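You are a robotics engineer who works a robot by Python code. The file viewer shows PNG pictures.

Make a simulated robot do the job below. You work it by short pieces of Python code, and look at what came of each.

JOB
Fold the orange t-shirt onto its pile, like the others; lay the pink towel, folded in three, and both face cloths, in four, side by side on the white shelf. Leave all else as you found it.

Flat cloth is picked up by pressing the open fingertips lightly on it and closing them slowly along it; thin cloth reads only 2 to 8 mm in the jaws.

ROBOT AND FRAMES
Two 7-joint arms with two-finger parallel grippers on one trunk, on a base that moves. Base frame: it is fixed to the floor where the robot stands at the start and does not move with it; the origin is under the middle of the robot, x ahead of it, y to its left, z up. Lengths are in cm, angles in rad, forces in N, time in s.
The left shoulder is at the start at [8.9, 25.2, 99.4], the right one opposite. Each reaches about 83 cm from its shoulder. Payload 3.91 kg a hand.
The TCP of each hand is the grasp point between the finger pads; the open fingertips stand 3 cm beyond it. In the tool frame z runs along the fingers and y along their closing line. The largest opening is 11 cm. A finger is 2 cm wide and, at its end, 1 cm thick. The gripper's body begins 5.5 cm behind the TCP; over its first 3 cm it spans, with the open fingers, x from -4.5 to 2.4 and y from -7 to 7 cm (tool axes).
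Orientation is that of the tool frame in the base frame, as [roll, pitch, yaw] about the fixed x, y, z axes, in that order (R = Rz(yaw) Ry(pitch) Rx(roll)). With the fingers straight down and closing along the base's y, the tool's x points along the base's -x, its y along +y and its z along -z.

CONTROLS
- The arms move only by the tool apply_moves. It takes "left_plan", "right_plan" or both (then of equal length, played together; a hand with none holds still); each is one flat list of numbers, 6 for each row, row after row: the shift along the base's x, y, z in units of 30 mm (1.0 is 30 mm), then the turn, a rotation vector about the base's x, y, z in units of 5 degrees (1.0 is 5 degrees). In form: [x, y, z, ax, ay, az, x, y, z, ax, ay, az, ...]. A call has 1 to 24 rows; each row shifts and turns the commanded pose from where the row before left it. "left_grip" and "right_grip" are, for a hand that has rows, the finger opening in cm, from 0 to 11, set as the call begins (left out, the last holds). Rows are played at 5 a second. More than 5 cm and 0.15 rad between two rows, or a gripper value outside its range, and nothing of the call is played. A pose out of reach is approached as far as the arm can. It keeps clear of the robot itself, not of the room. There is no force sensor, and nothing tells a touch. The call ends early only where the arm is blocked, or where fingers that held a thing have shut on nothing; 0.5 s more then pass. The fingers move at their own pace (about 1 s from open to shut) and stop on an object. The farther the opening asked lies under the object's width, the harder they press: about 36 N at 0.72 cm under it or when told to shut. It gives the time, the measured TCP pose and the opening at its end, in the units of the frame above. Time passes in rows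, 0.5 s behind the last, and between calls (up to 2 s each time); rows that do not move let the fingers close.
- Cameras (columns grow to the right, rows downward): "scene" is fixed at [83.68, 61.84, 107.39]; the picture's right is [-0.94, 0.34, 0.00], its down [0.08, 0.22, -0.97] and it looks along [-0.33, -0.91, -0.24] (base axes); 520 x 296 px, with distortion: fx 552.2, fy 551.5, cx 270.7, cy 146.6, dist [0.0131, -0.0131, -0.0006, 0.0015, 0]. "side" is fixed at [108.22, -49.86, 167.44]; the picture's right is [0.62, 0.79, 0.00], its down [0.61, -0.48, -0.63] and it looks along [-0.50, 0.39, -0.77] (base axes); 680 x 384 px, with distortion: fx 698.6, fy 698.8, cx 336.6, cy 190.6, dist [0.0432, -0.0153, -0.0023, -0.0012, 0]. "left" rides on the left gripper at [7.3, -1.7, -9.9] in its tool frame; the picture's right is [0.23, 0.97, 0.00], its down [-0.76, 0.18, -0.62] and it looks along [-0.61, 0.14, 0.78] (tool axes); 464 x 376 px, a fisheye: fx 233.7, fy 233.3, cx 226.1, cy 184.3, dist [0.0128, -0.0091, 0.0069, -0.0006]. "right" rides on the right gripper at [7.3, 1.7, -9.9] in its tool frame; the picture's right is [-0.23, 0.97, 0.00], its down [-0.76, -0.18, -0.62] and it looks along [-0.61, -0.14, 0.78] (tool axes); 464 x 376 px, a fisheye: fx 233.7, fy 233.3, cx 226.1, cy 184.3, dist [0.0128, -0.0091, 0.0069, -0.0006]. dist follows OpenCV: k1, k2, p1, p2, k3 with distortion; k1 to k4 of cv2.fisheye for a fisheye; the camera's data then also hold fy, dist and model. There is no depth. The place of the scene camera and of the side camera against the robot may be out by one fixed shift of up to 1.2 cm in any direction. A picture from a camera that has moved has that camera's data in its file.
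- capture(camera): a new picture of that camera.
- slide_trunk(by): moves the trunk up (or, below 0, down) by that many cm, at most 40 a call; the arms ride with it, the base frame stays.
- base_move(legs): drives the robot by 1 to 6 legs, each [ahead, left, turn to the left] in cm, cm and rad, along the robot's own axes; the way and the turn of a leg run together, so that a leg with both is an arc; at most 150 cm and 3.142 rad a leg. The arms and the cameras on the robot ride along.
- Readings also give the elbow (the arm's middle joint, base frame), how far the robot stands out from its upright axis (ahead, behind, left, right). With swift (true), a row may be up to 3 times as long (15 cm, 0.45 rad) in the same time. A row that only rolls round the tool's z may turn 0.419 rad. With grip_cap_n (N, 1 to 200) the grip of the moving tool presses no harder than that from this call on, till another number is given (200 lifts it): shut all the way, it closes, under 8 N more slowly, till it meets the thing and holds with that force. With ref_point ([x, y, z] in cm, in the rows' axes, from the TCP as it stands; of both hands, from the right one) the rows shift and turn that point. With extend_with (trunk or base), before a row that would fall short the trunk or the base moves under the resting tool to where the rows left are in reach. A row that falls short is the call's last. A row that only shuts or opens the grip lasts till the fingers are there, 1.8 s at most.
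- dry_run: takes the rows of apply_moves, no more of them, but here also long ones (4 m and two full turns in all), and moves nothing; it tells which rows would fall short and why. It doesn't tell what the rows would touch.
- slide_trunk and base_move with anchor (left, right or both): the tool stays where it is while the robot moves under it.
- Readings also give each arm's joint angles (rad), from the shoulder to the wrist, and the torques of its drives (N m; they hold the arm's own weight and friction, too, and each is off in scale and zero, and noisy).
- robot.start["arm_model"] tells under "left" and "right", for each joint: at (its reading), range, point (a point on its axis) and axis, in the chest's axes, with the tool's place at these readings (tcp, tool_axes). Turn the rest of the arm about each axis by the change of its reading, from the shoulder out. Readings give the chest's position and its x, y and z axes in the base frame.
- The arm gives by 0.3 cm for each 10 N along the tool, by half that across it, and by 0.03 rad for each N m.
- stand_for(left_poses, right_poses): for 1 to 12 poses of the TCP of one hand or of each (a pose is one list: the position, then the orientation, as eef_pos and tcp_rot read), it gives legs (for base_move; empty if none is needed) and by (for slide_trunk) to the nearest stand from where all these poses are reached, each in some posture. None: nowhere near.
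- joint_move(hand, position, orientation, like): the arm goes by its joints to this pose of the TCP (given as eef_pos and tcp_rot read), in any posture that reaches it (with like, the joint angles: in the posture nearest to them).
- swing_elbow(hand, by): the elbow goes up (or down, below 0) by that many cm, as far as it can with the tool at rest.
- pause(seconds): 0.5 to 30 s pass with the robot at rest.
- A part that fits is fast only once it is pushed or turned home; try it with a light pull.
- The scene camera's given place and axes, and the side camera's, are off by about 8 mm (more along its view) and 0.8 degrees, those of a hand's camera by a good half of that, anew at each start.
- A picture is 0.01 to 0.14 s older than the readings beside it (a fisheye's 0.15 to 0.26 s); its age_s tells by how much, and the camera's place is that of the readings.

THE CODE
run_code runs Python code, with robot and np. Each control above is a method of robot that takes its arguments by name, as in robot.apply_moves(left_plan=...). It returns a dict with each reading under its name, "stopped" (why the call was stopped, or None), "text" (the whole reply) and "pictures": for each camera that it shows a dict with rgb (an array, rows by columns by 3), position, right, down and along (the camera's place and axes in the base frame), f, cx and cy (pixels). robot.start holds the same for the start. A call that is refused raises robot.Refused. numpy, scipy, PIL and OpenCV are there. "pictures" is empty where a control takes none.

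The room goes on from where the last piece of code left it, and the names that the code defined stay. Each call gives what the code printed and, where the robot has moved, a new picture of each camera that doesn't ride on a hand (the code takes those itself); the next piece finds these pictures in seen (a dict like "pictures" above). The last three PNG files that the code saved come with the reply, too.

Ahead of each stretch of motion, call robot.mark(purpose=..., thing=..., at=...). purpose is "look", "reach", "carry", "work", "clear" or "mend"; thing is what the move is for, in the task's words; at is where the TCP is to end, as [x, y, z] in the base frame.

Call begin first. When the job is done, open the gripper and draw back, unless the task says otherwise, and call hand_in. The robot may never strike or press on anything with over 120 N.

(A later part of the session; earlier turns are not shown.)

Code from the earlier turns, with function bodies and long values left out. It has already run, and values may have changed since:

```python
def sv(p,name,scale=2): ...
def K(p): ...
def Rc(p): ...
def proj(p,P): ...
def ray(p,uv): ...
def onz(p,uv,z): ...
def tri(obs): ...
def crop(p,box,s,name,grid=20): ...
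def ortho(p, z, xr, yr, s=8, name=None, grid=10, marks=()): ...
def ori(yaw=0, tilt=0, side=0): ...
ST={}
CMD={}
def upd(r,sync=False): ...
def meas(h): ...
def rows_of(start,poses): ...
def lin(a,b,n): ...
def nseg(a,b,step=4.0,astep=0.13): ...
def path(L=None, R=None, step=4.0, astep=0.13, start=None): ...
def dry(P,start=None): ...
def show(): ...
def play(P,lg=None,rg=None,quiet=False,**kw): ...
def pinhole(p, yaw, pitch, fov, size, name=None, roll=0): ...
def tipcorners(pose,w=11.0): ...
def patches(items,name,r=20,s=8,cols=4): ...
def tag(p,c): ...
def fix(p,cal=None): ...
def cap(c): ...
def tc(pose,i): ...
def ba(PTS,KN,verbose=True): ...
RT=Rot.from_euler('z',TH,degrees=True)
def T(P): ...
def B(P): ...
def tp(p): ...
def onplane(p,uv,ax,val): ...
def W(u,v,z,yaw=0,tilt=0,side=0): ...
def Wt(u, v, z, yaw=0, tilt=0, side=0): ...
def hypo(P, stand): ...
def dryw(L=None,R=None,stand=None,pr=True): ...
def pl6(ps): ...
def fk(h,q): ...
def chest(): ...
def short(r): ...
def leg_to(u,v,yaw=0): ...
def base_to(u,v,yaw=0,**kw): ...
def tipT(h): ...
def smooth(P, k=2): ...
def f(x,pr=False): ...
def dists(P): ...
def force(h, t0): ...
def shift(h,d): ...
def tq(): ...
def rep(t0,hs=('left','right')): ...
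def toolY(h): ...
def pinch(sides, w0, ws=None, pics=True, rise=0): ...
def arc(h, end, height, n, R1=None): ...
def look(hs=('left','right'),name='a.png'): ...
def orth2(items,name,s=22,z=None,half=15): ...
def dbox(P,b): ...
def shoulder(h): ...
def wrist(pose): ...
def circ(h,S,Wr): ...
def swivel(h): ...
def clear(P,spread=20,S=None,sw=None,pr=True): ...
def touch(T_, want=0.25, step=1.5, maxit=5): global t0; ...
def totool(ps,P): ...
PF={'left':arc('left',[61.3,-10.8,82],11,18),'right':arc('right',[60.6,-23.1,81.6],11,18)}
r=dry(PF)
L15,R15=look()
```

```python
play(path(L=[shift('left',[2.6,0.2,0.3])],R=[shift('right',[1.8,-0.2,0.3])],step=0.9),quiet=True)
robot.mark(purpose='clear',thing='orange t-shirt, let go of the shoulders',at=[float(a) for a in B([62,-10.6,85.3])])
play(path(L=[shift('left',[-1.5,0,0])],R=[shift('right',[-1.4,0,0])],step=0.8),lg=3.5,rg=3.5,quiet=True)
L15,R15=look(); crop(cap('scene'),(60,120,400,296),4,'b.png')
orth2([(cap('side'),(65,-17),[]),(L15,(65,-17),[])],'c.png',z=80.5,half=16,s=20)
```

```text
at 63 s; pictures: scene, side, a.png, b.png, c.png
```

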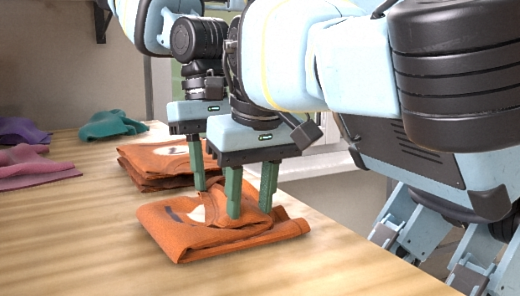

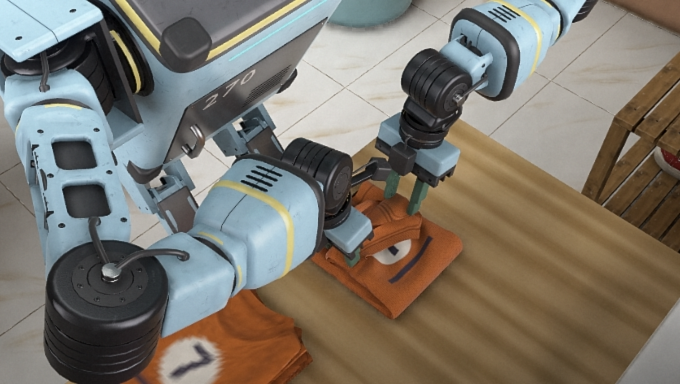

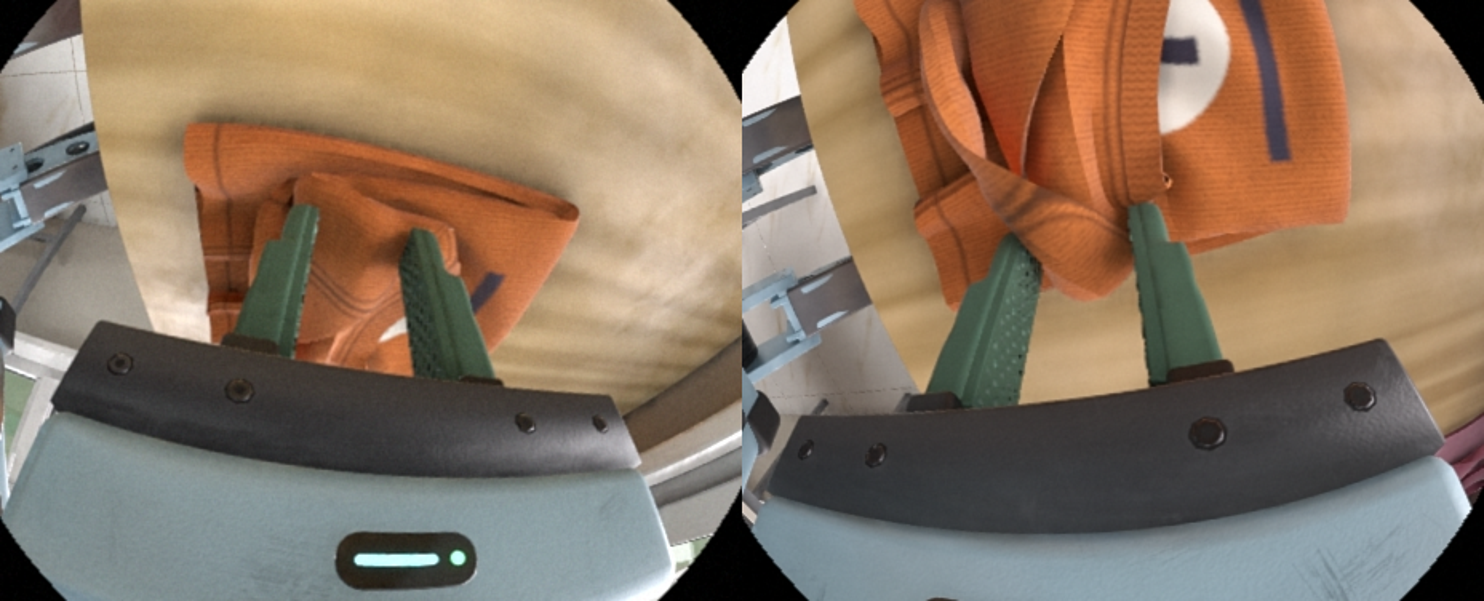

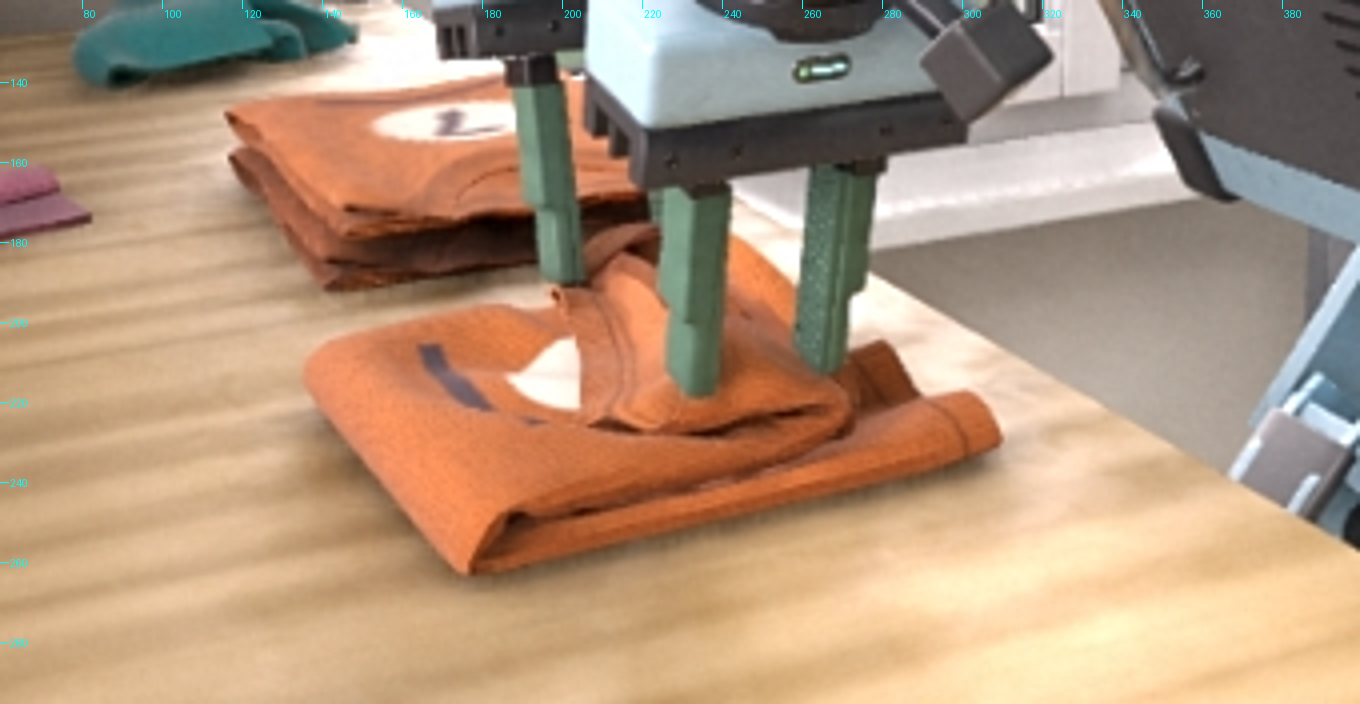

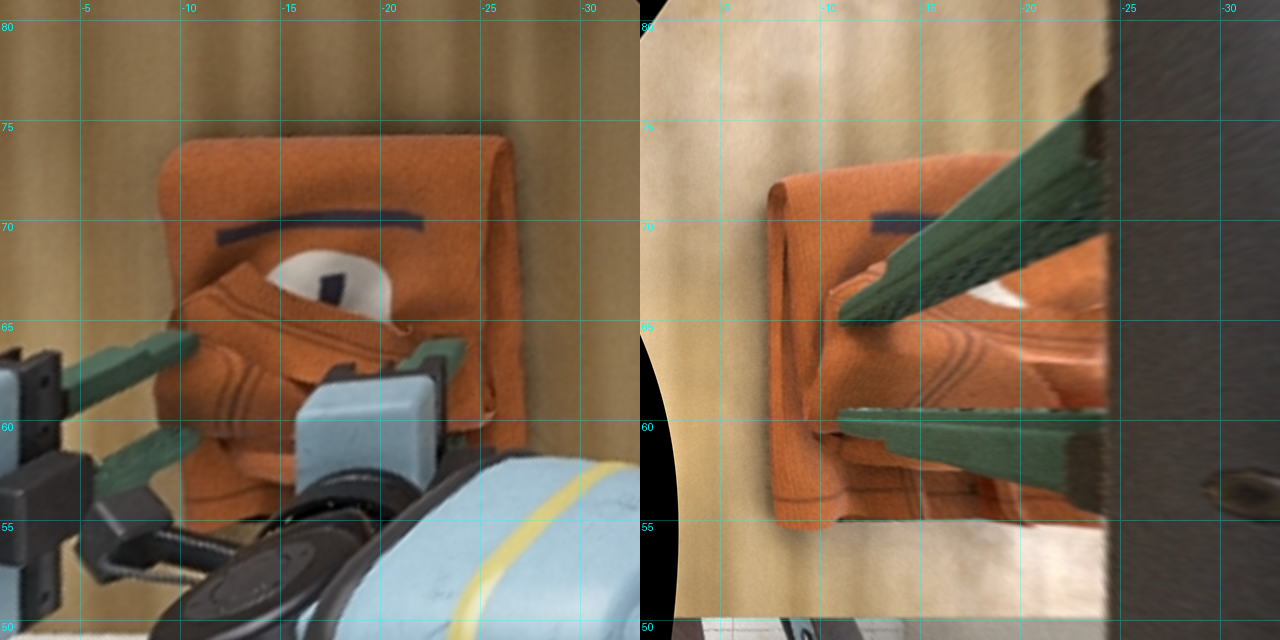

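```python
def Wf(u,v,z,yaw,tilt,side,off):   # (u,v,z): the point at tool y=off on the fingertip plane
    R=RT*ori(yaw,tilt,side); return (B([u,v,z])-R.apply([0,off,3.]),R)
def fing(h,off):
    p,R=CMD[h]; return T(p+R.apply([0,off,3.]))
a,b=fing('left',2.2),fing('right',2.2); print(a,b)
L=[Wf(63.5,-10.8,81.7,-90,12,-5,2.2),Wf(58.5,-11,81.7,-90,11,-14,2.2),Wf(52,-11,81.3,-90,10,-24,2.2)]
R=[Wf(62.5,-22.8,81.4,-90,-12,-5,2.2),Wf(57.8,-22.8,81.4,-90,-11,-14,2.2),Wf(51.3,-22.8,81.0,-90,-10,-24,2.2)]
P=path(L=L,R=R,step=1.0,astep=0.05); print(len(P['left'])); r=dry(P); clear(P)
P=path(L=L[:2],R=R[:2],step=1.0,astep=0.05)
if short(r)=='ok':
    robot.mark(purpose='work',thing='orange t-shirt, stroke the collar end flat',at=[float(x) for x in L[-1][0]])
    play(P); L15,R15=look(); crop(cap('scene'),(60,120,400,296),4,'b.png')
```

```text
[ 64.6 -10.6  82.3] [ 63.2 -23.3  81.9]
13
every row is in reach
left swivel -4 {}
right swivel 14 {}
left [58.   -2.26 85.1 ] err [ 0.02 -0.04  0.02] aerr 0.007 w 3.49 q [1.836, 0.609, -1.606, 2.327, 1.518, -1.36, 0.103] elb [59.4, 32.69, 103.59]
right [ 59.1  -15.46  84.69] err [-0.03 -0.16 -0.09] aerr 0.005 w 3.49 q [2.15, 0.492, -1.932, 2.316, -1.541, 1.052, 0.159] elb [72.9, -46.5, 111.79]
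t 65.2 base [30.53, -13.54, 0.138] chest [35.57, -12.79, 111.74] out [44.0, 30.0, 48.0, 45.0] trunk [-37.3, 14.2]
at 65 s; pictures: scene, side, a.png, b.png
```

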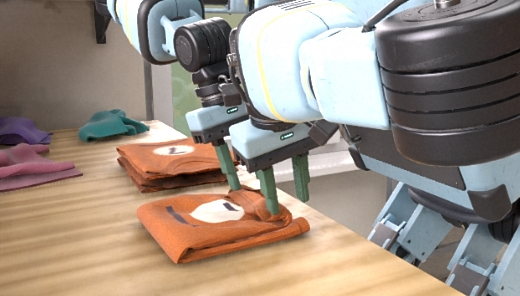

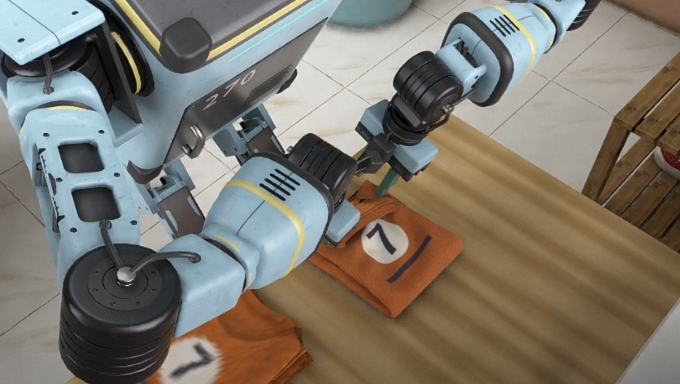

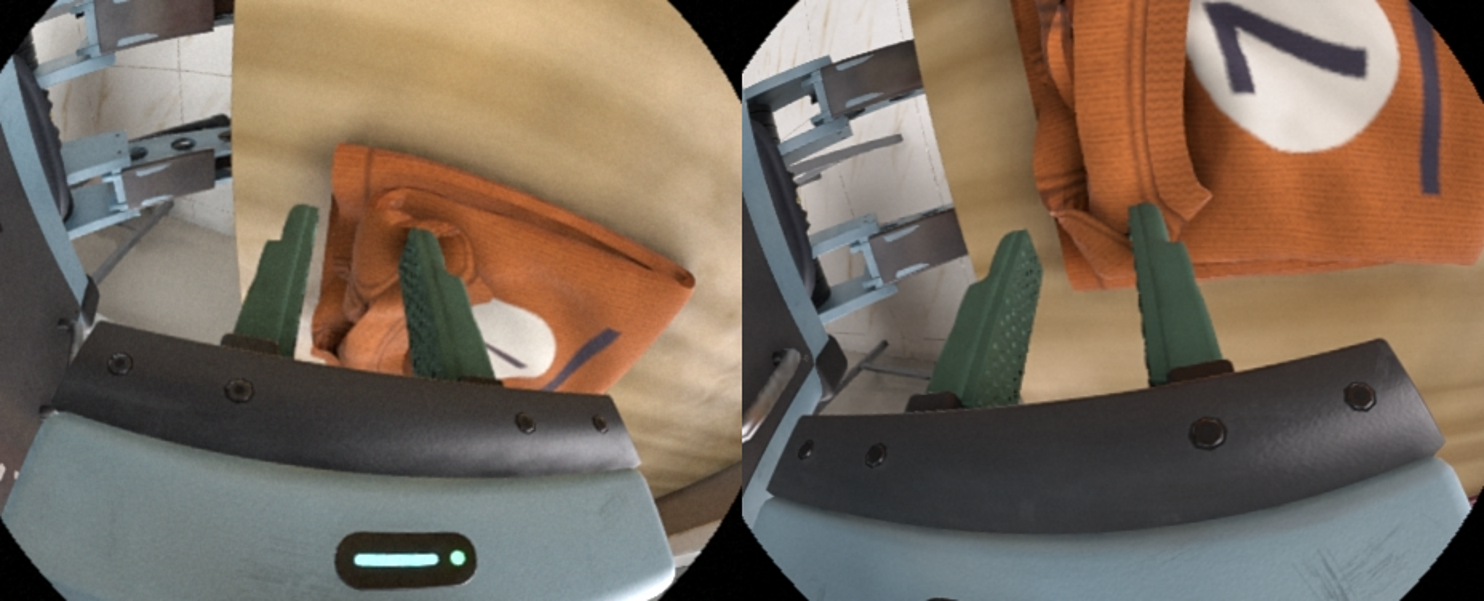

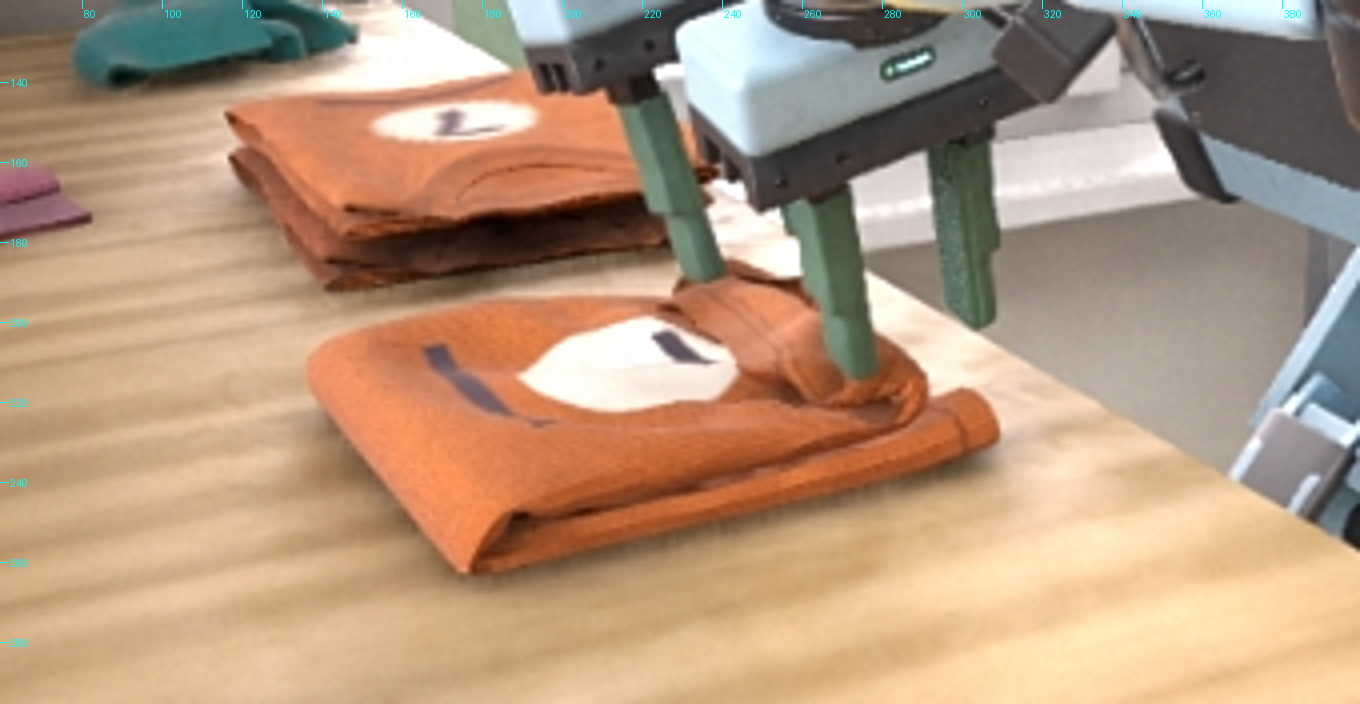

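```python
L=[Wf(54.5,-11,81.7,-90,10,-20,2.2),Wf(50.5,-11,81.0,-90,10,-27,2.2)]
R=[Wf(53.8,-22.8,81.4,-90,-10,-20,2.2),Wf(49.8,-22.8,80.7,-90,-10,-27,2.2)]
P=path(L=L,R=R,step=1.0,astep=0.05); print(len(P['left'])); r=dry(P); clear(P)
if short(r)=='ok':
    play(P); L15,R15=look(); crop(cap('scene'),(60,120,400,296),4,'b.png')
```

```text
8
every row is in reach
left swivel -6 {}
right swivel 12 {}
left [50.9  -3.32 84.59] err [ 0.04 -0.07 -0.03] aerr 0.003 w 3.49 q [1.744, 0.576, -1.623, 2.384, 1.634, -1.349, 0.159] elb [59.29, 31.7, 101.01]
right [ 52.01 -16.45  84.16] err [ 0.   -0.16 -0.16] aerr 0.006 w 3.49 q [2.059, 0.454, -1.937, 2.37, -1.422, 1.028, 0.173] elb [73.22, -45.21, 109.1]
t 67.4 base [30.53, -13.54, 0.138] chest [35.56, -12.8, 111.82] out [45.0, 30.0, 47.0, 44.0] trunk [-37.3, 14.2]
at 68 s; pictures: scene, side, a.png, b.png
```

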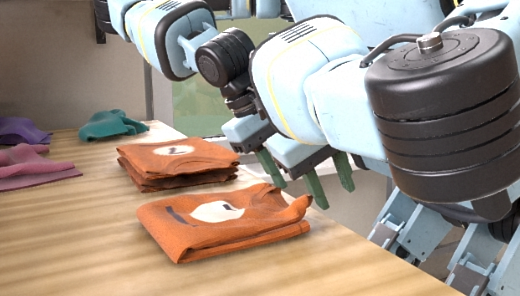

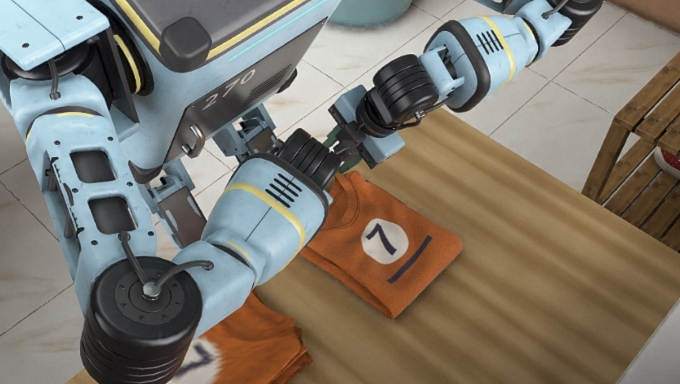

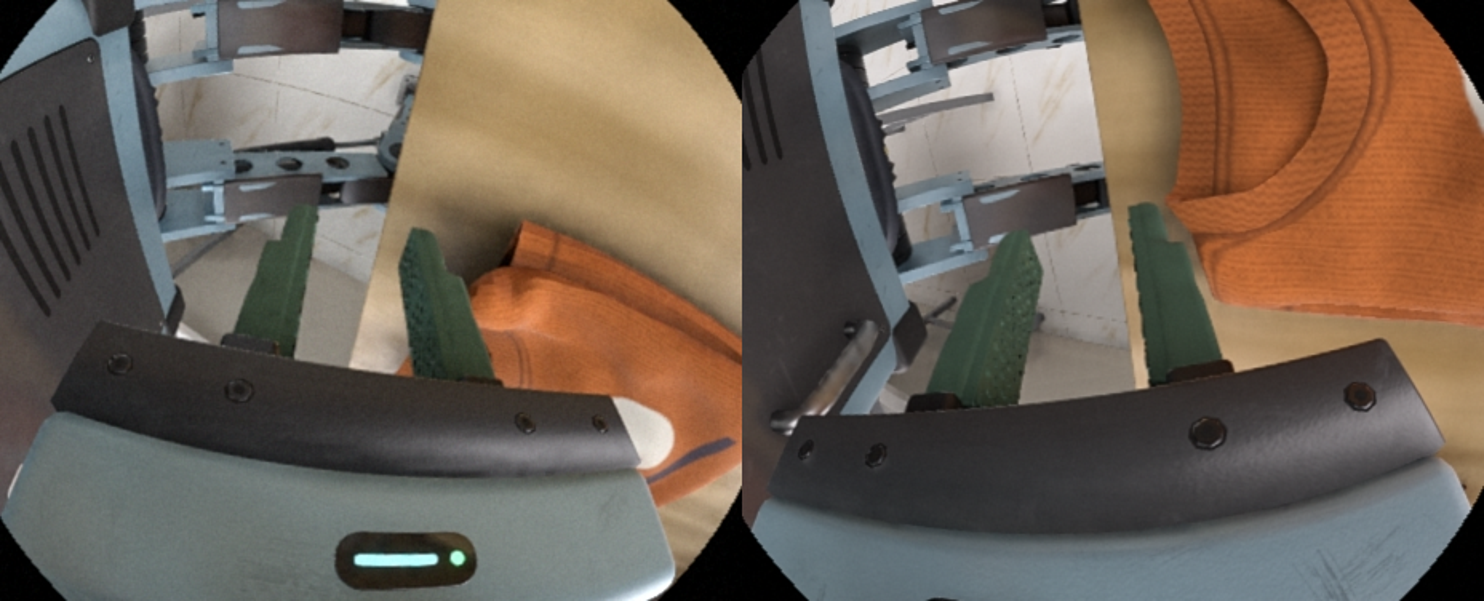

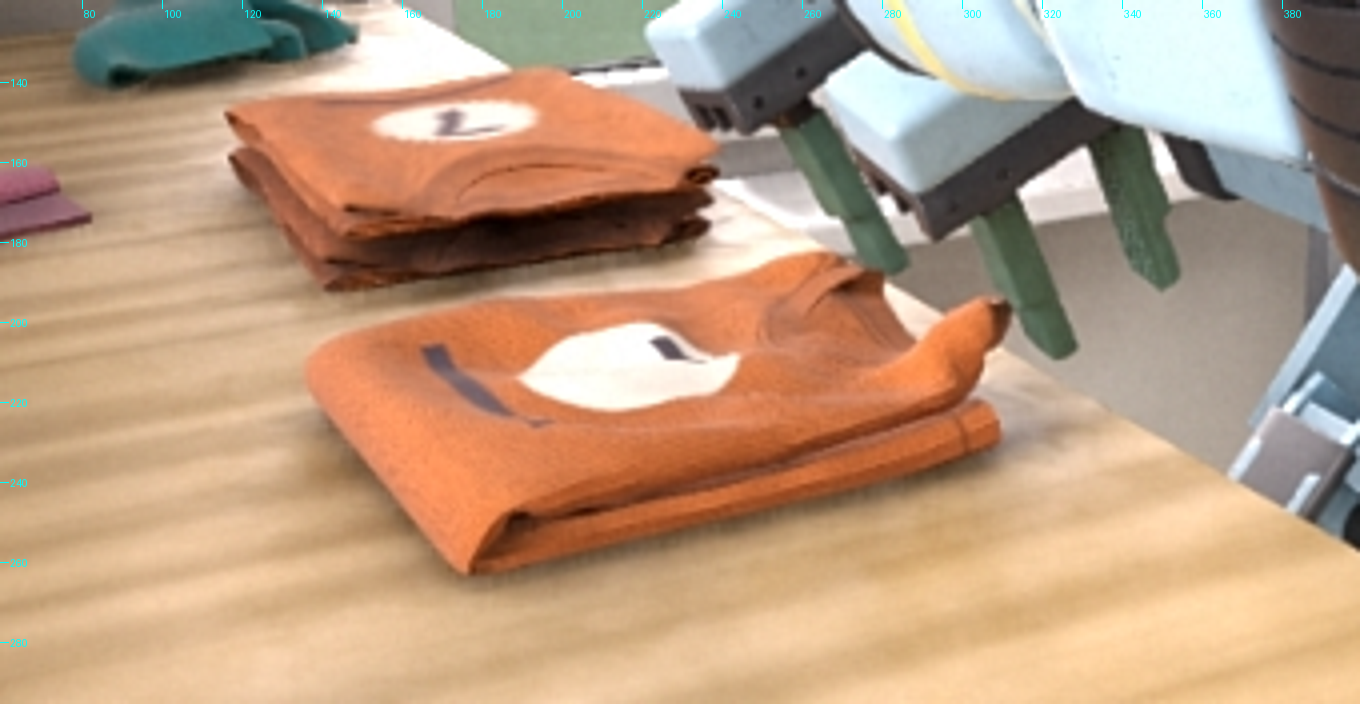

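```python
L=[Wt(48.5,-9,86,-90,10,-24),Wt(56,-2,90,-85,6,-10),Wt(64,2,92,-75,0,0)]
R=[Wt(48,-22.5,86,-90,-9,-24),Wt(60,-23,88,-90,-4,-10),Wt(73,-24,86.5,-90,0,0)]
P=smooth(path(L=L,R=R,step=3.5),2); print(len(P['left'])); r=dry(P); clear(P)
if short(r)=='ok':
    robot.mark(purpose='reach',thing='folded orange t-shirt, fold edge',at=[float(x) for x in B([72,-17.5,82])])
    play(P,rg=4.8,quiet=True); r=base_to(27,-11)
    L16,R16=look(); SD4=cap('side')
    orth2([(SD4,(65,-17),[]),(R16,(65,-17),[])],'c.png',z=80,half=16,s=20); print(tipT('right'))
```

```text
10
left hand would fall short: row 5 (row 5: joint 4 at its end (1 is at the shoulder); short by 2.5 cm and 0.07 rad; another posture of the arm reaches the last pose; with extend_with the robot looks for a place from which the rows are in reach)
left swivel -9 {}
right swivel 9 {}
at 68 s; pictures: scene, side
```

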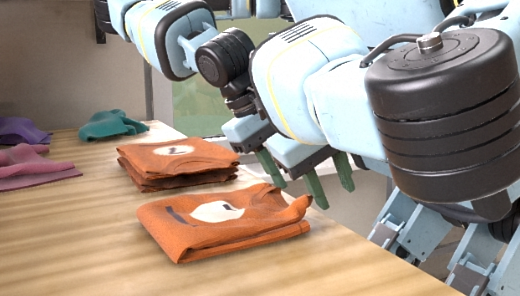

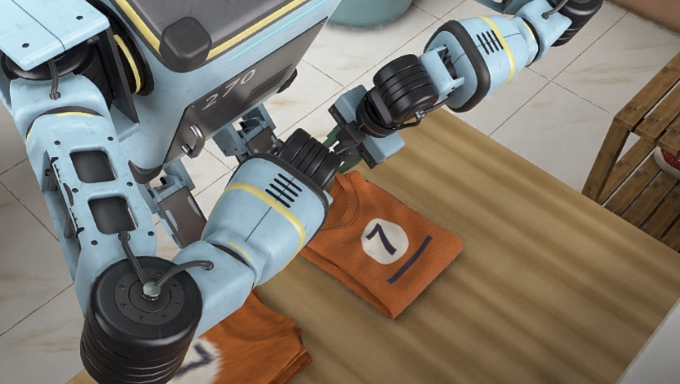

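```python
L=[Wt(49.5,-10,86,-90,10,-25),Wt(60,-4,89,-90,6,-12),Wt(66,5,92,-90,8,0)]
P=smooth(path(L=L,R=R,step=3.5),2); print(len(P['left'])); r=dry(P); clear(P)
if short(r)=='ok':
    robot.mark(purpose='reach',thing='folded orange t-shirt, fold edge',at=[float(x) for x in B([72,-17.5,82])])
    play(P,rg=4.8,quiet=True); r=base_to(27,-11)
    L16,R16=look(); SD4=cap('side')
    orth2([(SD4,(65,-17),[]),(R16,(65,-17),[])],'c.png',z=80,half=16,s=20); print(tipT('right'))
```

```text
10
every row is in reach
left swivel -9 {}
right swivel 9 {}
[-1.3339184469385326, 6.694743386240496, 0.0030226035611418123] None
left [62.27 21.12 94.94] err [0. 0. 0.] aerr 0.000 w 3.49 q [2.033, 1.105, -1.415, 2.332, 1.679, -1.534, -0.339] elb [44.99, 49.4, 110.6]
right [73.44 -7.08 89.38] err [0. 0. 0.] aerr 0.000 w 4.77 q [2.288, 0.394, -1.888, 1.892, -1.457, 1.288, -0.117] elb [71.01, -36.8, 116.6]
t 71.8 base [28.29, -6.98, 0.139] chest [33.31, -6.36, 111.88] out [51.0, 30.0, 60.0, 42.0] trunk [-37.3, 14.1]
stand [ 27.03 -10.89   0.  ] -0.1158866476815561
[ 71.72057215 -17.33813492  86.3800098 ]
at 72 s; pictures: scene, side, a.png, c.png
```

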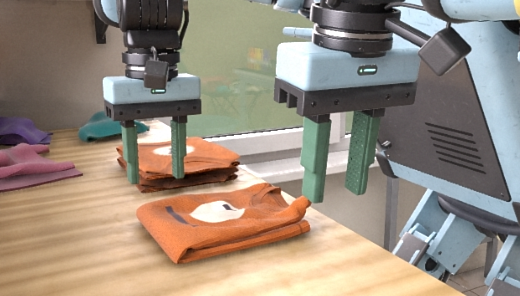

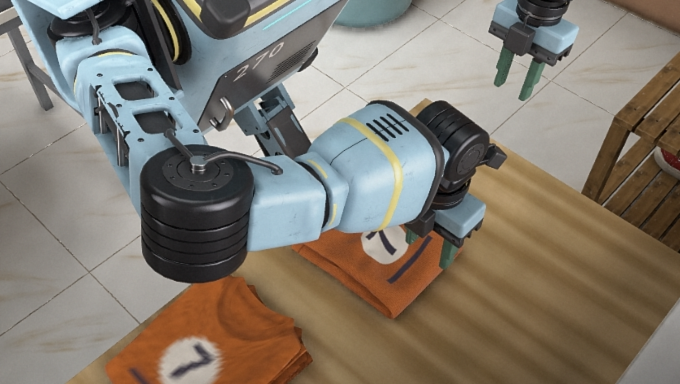

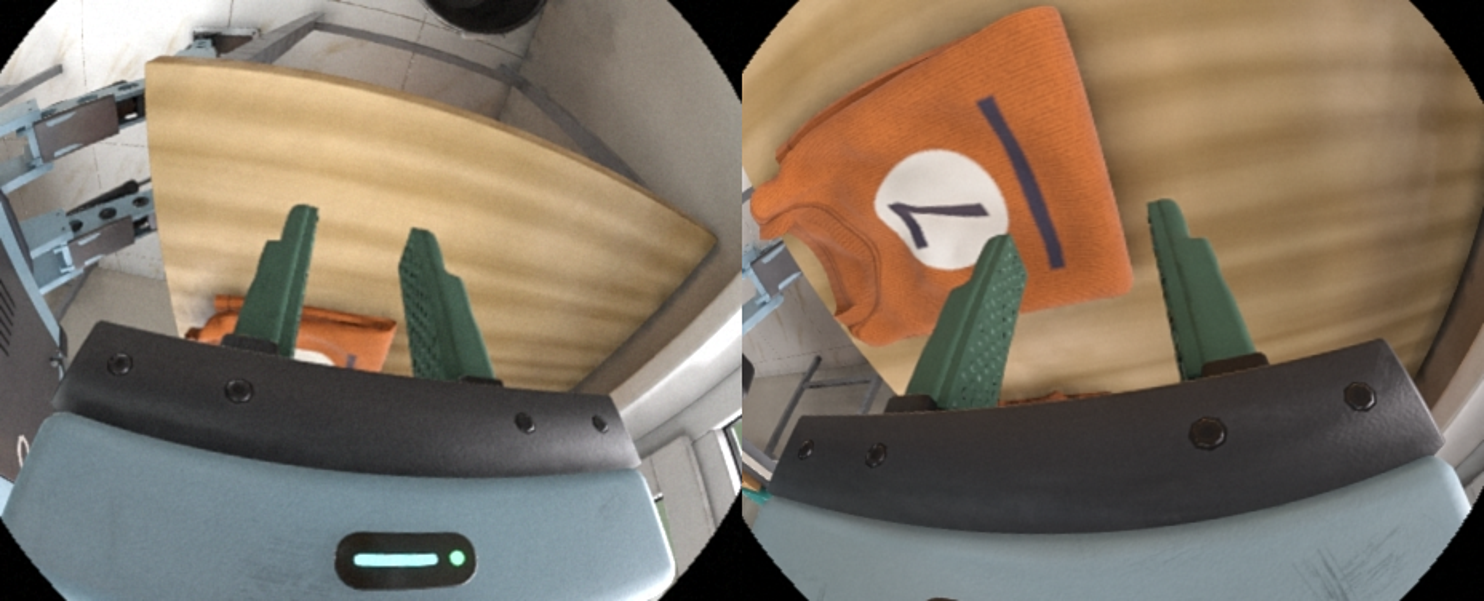

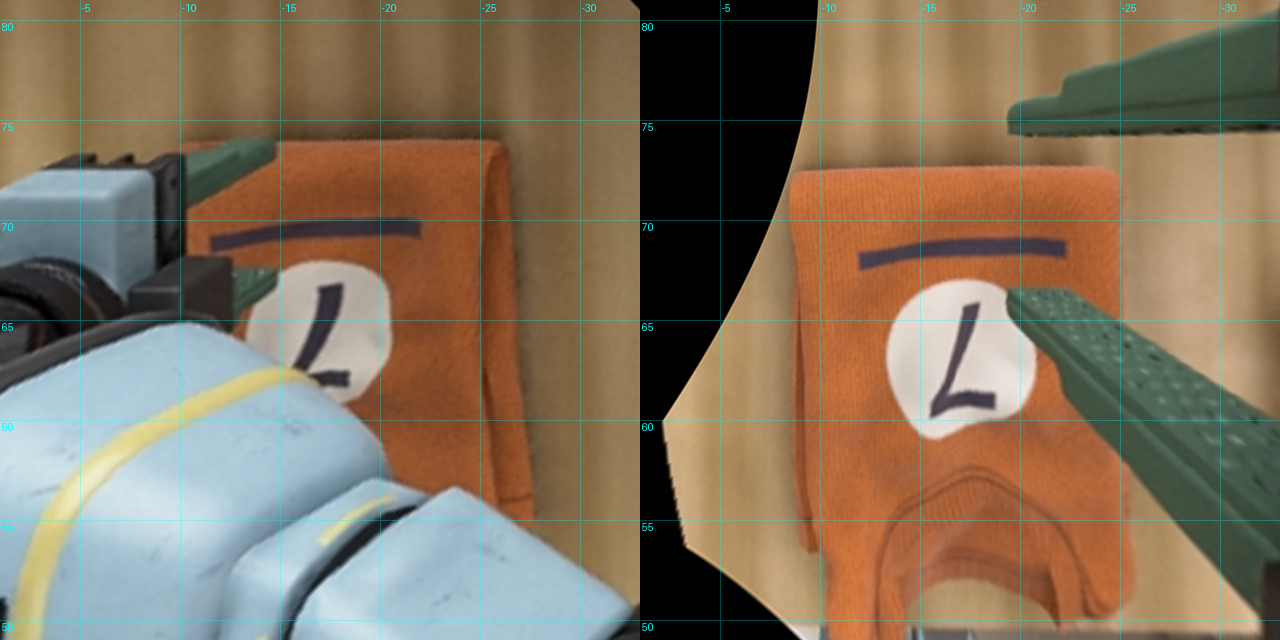

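```python
touch({'right':Wt(71.6,-16.9,78.6,-90,0)},want=0.2)
pinch({'right':-1},4.8,[3.5,2.2,0])
L17,R17=look(); crop(cap('scene'),(60,120,400,296),4,'b.png')
```

```text
right tip [ 71.6  -16.94  78.78] dz 0.18 F [1.  0.4 1.5] w 4.77;
  right tip [ 71.01 -16.9   78.75] dz 0.15 F [2.2 0.9 0.9] w 3.49;
  right tip [ 70.45 -16.9   78.72] dz 0.12 F [ 3.6 -1.4  3.5] w 2.18;
  right tip [ 69.56 -16.89  78.8 ] dz 0.20 F [3.1 0.9 3.3] w 0.83;
at 76 s; pictures: scene, side, p.png, a.png, b.png
```

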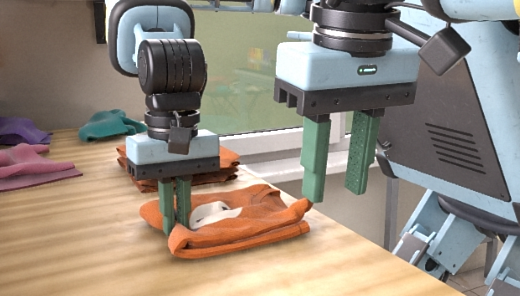

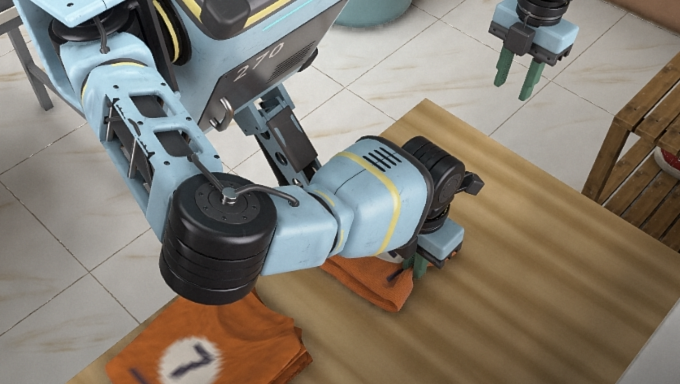

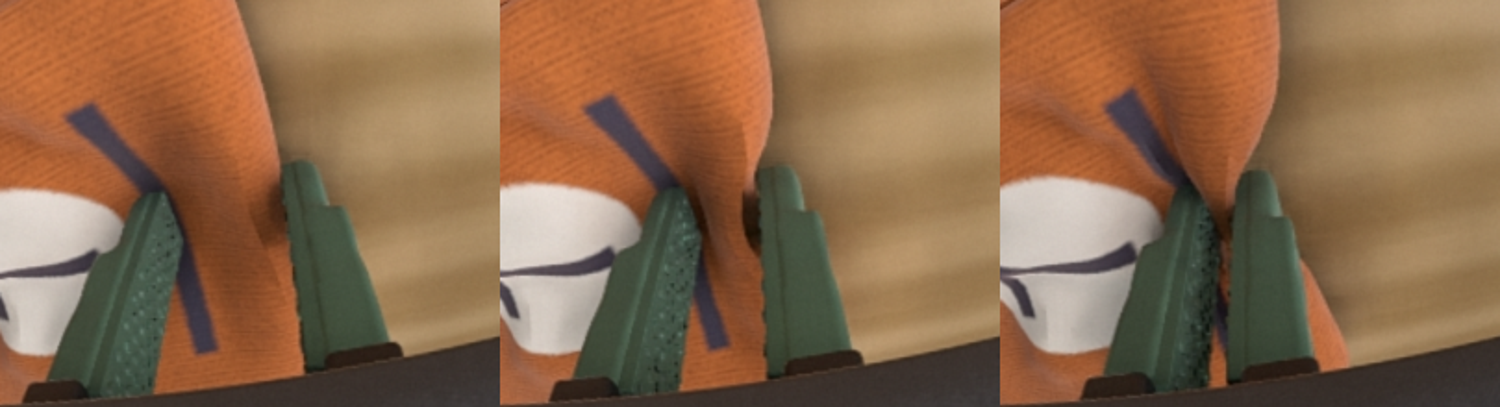

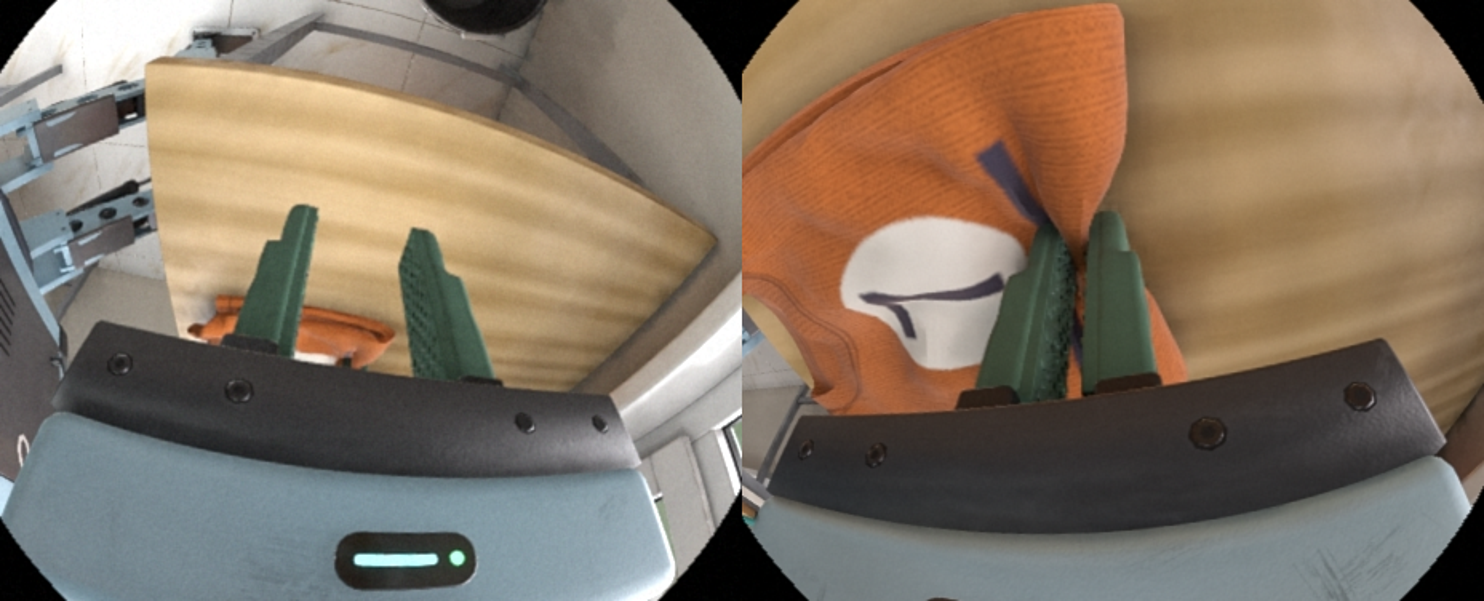

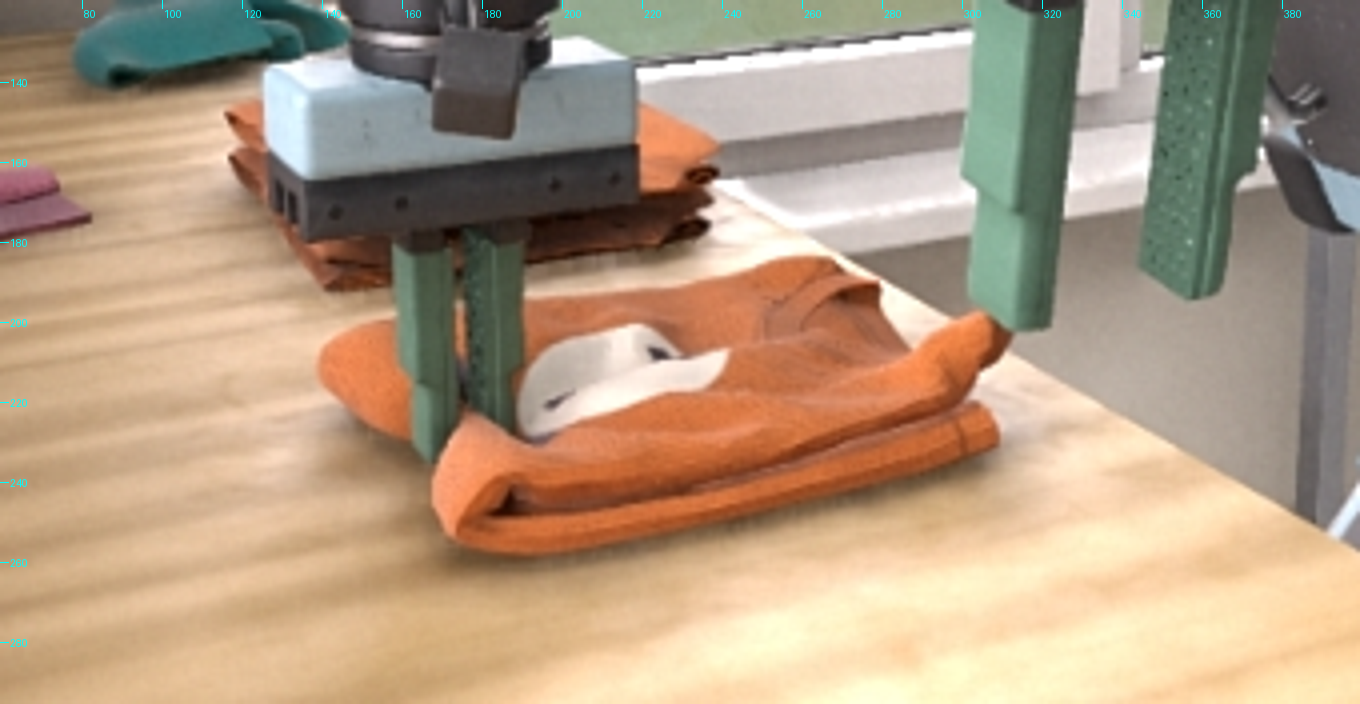

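```python
print(tipT('right'),ST['right_gripper_width'],ST['t'])
R=[Wt(69,-17.5,85,-93,0,-4),Wt(67,-23,92,-120,0,-10)]
Rall=R+[Wt(62,-32,96,-165,0,-10),Wt(60,-40,95,-180,0,-15),Wt(60,-50,90,-180,0,-25),Wt(60,-55.5,85,-180,0,-30)]
Pall=smooth(path(R=Rall,step=2.0,astep=0.1),2); r=dry(Pall); c=clear(Pall)
P=smooth(path(R=R,step=1.8,astep=0.09),2)
if short(r)=='ok' and c>1.5:
    robot.mark(purpose='carry',thing='folded orange t-shirt to its pile',at=[float(x) for x in Rall[-1][0]])
    play(P); look(); crop(cap('scene'),(60,80,400,296),4,'b.png')
```

```text
[ 69.56146691 -16.88776611  78.80008442] 0.83 75.3
every row is in reach
right swivel 18 {('shelf', 'arm'): (0.1, 32)}
at 78 s; pictures: scene, side
```

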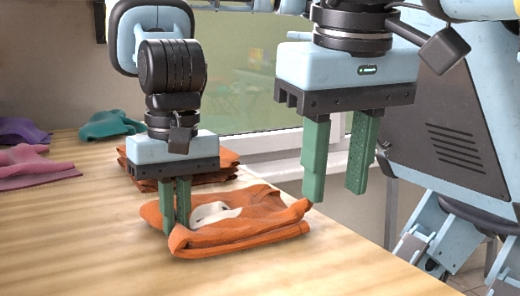

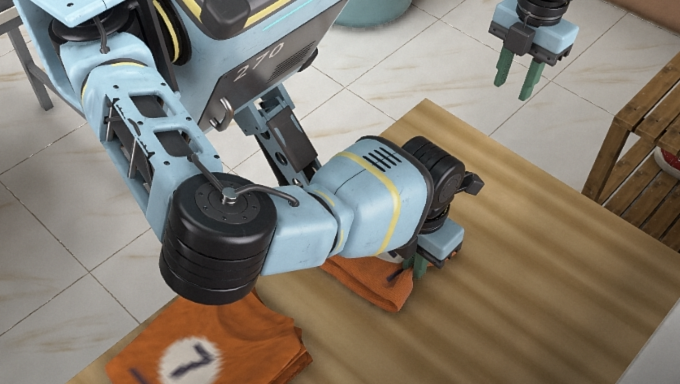

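```python
R=[Wt(69,-17.5,85,-93,0,-3),Wt(67,-23,92,-120,0,-6)]
Rall=R+[Wt(62,-32,96,-165,0,-6),Wt(60,-40,95,-180,0,-6),Wt(60,-50,90,-180,0,-8),Wt(60,-55.5,85,-180,0,-10)]
Pall=smooth(path(R=Rall,step=2.0,astep=0.1),2); r=dry(Pall); c=clear(Pall)
P=smooth(path(R=R,step=1.8,astep=0.09),2)
if short(r)=='ok' and c>1.5:
    robot.mark(purpose='carry',thing='folded orange t-shirt to its pile',at=[float(x) for x in Rall[-1][0]])
    play(P); look(); crop(cap('scene'),(60,80,400,296),4,'b.png')
```

```text
every row is in reach
right swivel 18 {('shelf', 'arm'): (3.3, 18)}
left [62.27 21.09 94.96] err [ 0.   -0.03  0.02] aerr 0.003 w 3.49 q [2.037, 1.105, -1.412, 2.332, 1.681, -1.536, -0.339] elb [45.0, 49.4, 110.49]
right [ 69.89 -13.51  94.95] err [ 0.03 -0.04 -0.03] aerr 0.002 w 0.77 q [2.4, 0.635, -1.836, 2.094, -1.283, 1.346, 0.34] elb [68.08, -44.5, 119.01]
t 82.8 base [28.28, -6.96, 0.139] chest [33.33, -6.39, 111.79] out [49.0, 30.0, 60.0, 49.0] trunk [-37.3, 14.1]
at 83 s; pictures: scene, side, a.png, b.png
```

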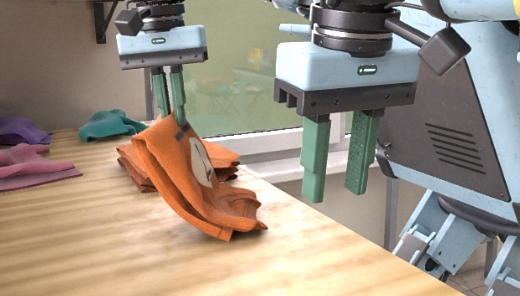

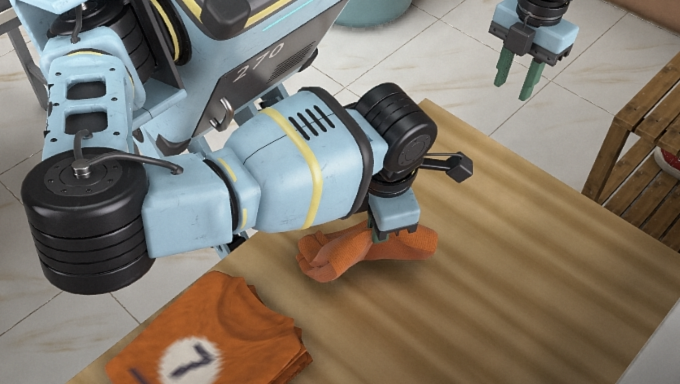

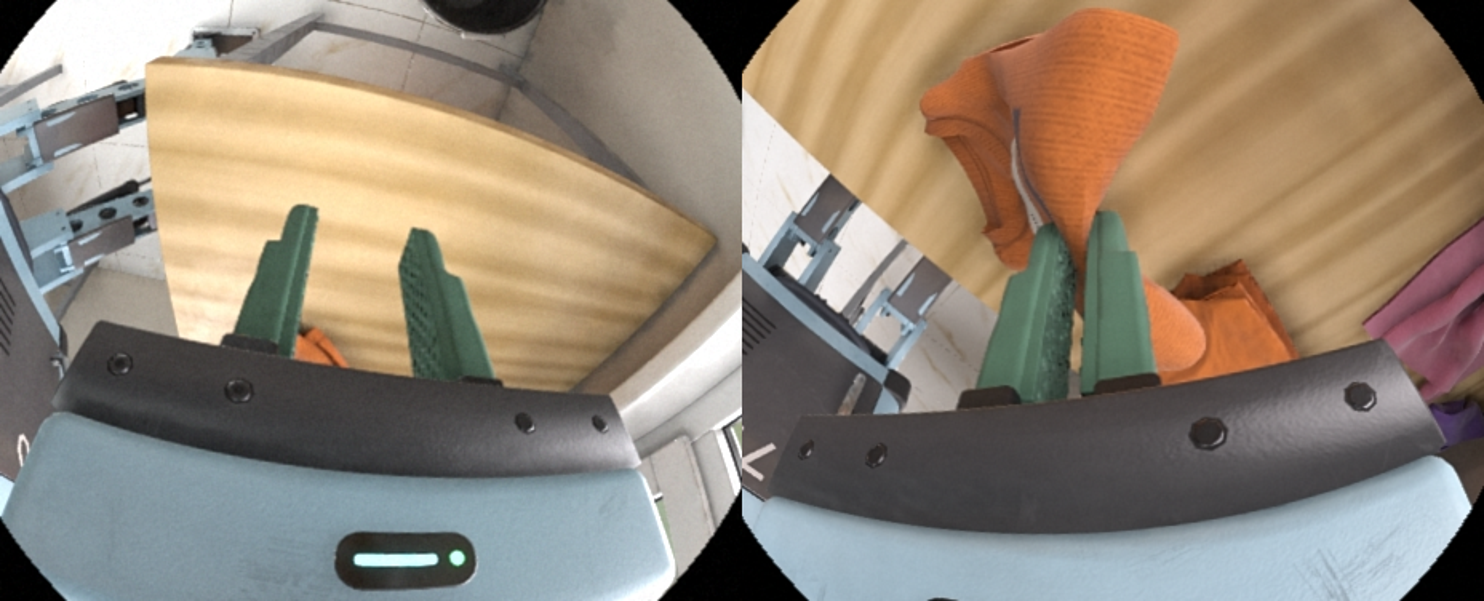

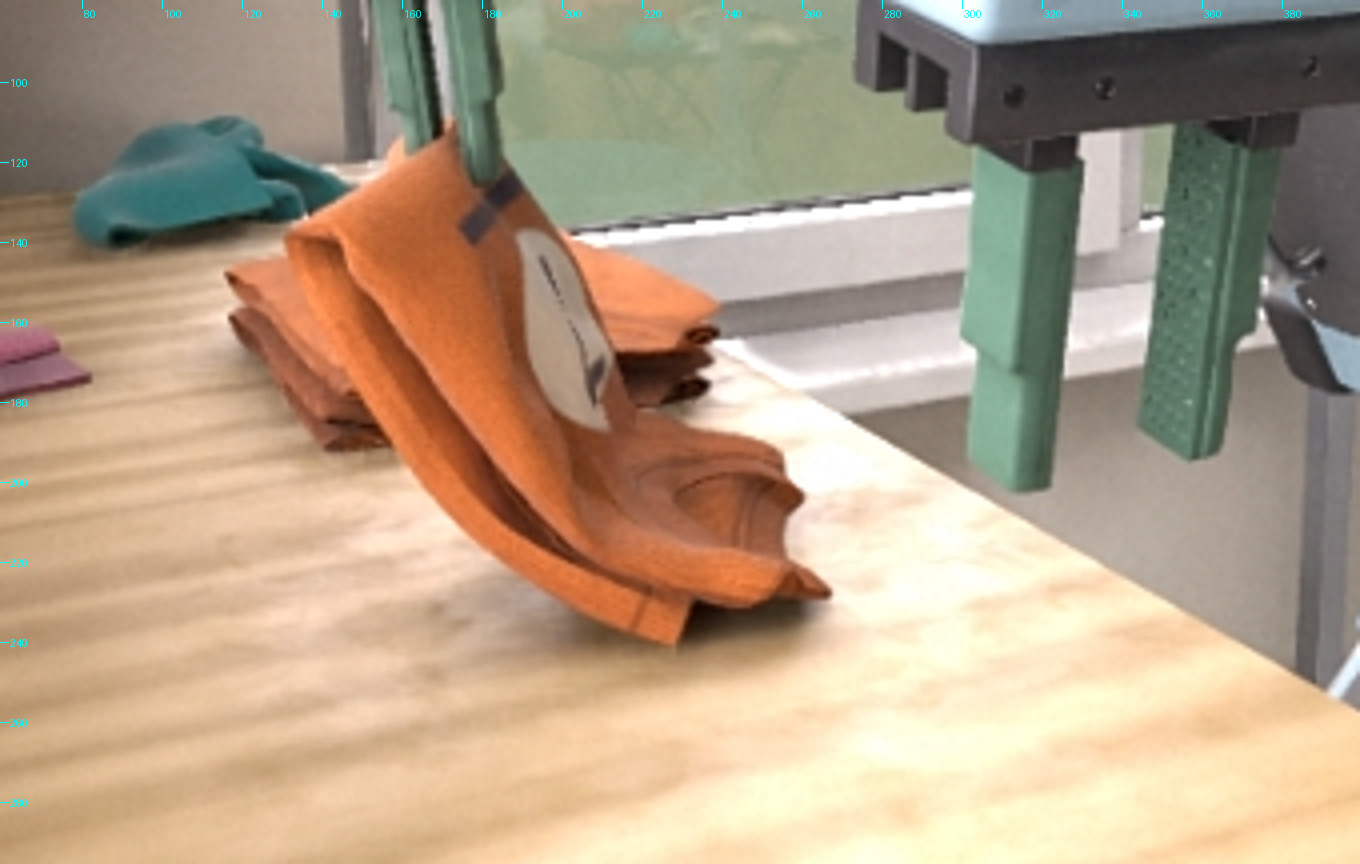

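```python
R=[Wt(62,-31,95.5,-168,0,-6),Wt(60,-37,96.5,-182,0,-6),Wt(59.7,-43,96.5,-180,0,-6)]
P=smooth(path(R=R,step=2.0,astep=0.1),2); r=dry(P); c=clear(P)
if short(r)=='ok' and c>1.5:
    play(P); L18,R18=look(); crop(cap('scene'),(60,60,340,260),4,'b.png')
    orth2([(R18,(60,-45),[])],'c.png',z=82,half=18,s=22)
```

```text
every row is in reach
right swivel 14 {('shelf', 'arm'): (3.1, 11)}
left [62.27 21.09 94.95] err [ 0.   -0.03  0.01] aerr 0.003 w 3.49 q [2.033, 1.105, -1.414, 2.332, 1.679, -1.534, -0.339] elb [45.0, 49.41, 110.6]
right [ 65.2  -34.63  99.48] err [ 0.   -0.14 -0.  ] aerr 0.002 w 0.7 q [2.609, 1.449, -1.833, 2.414, -1.269, 1.613, 0.977] elb [49.5, -62.5, 113.71]
t 86.8 base [28.29, -6.96, 0.139] chest [33.33, -6.38, 111.88] out [43.0, 30.0, 60.0, 65.0] trunk [-37.3, 14.1]
at 87 s; pictures: scene, side, a.png, b.png, c.png
```

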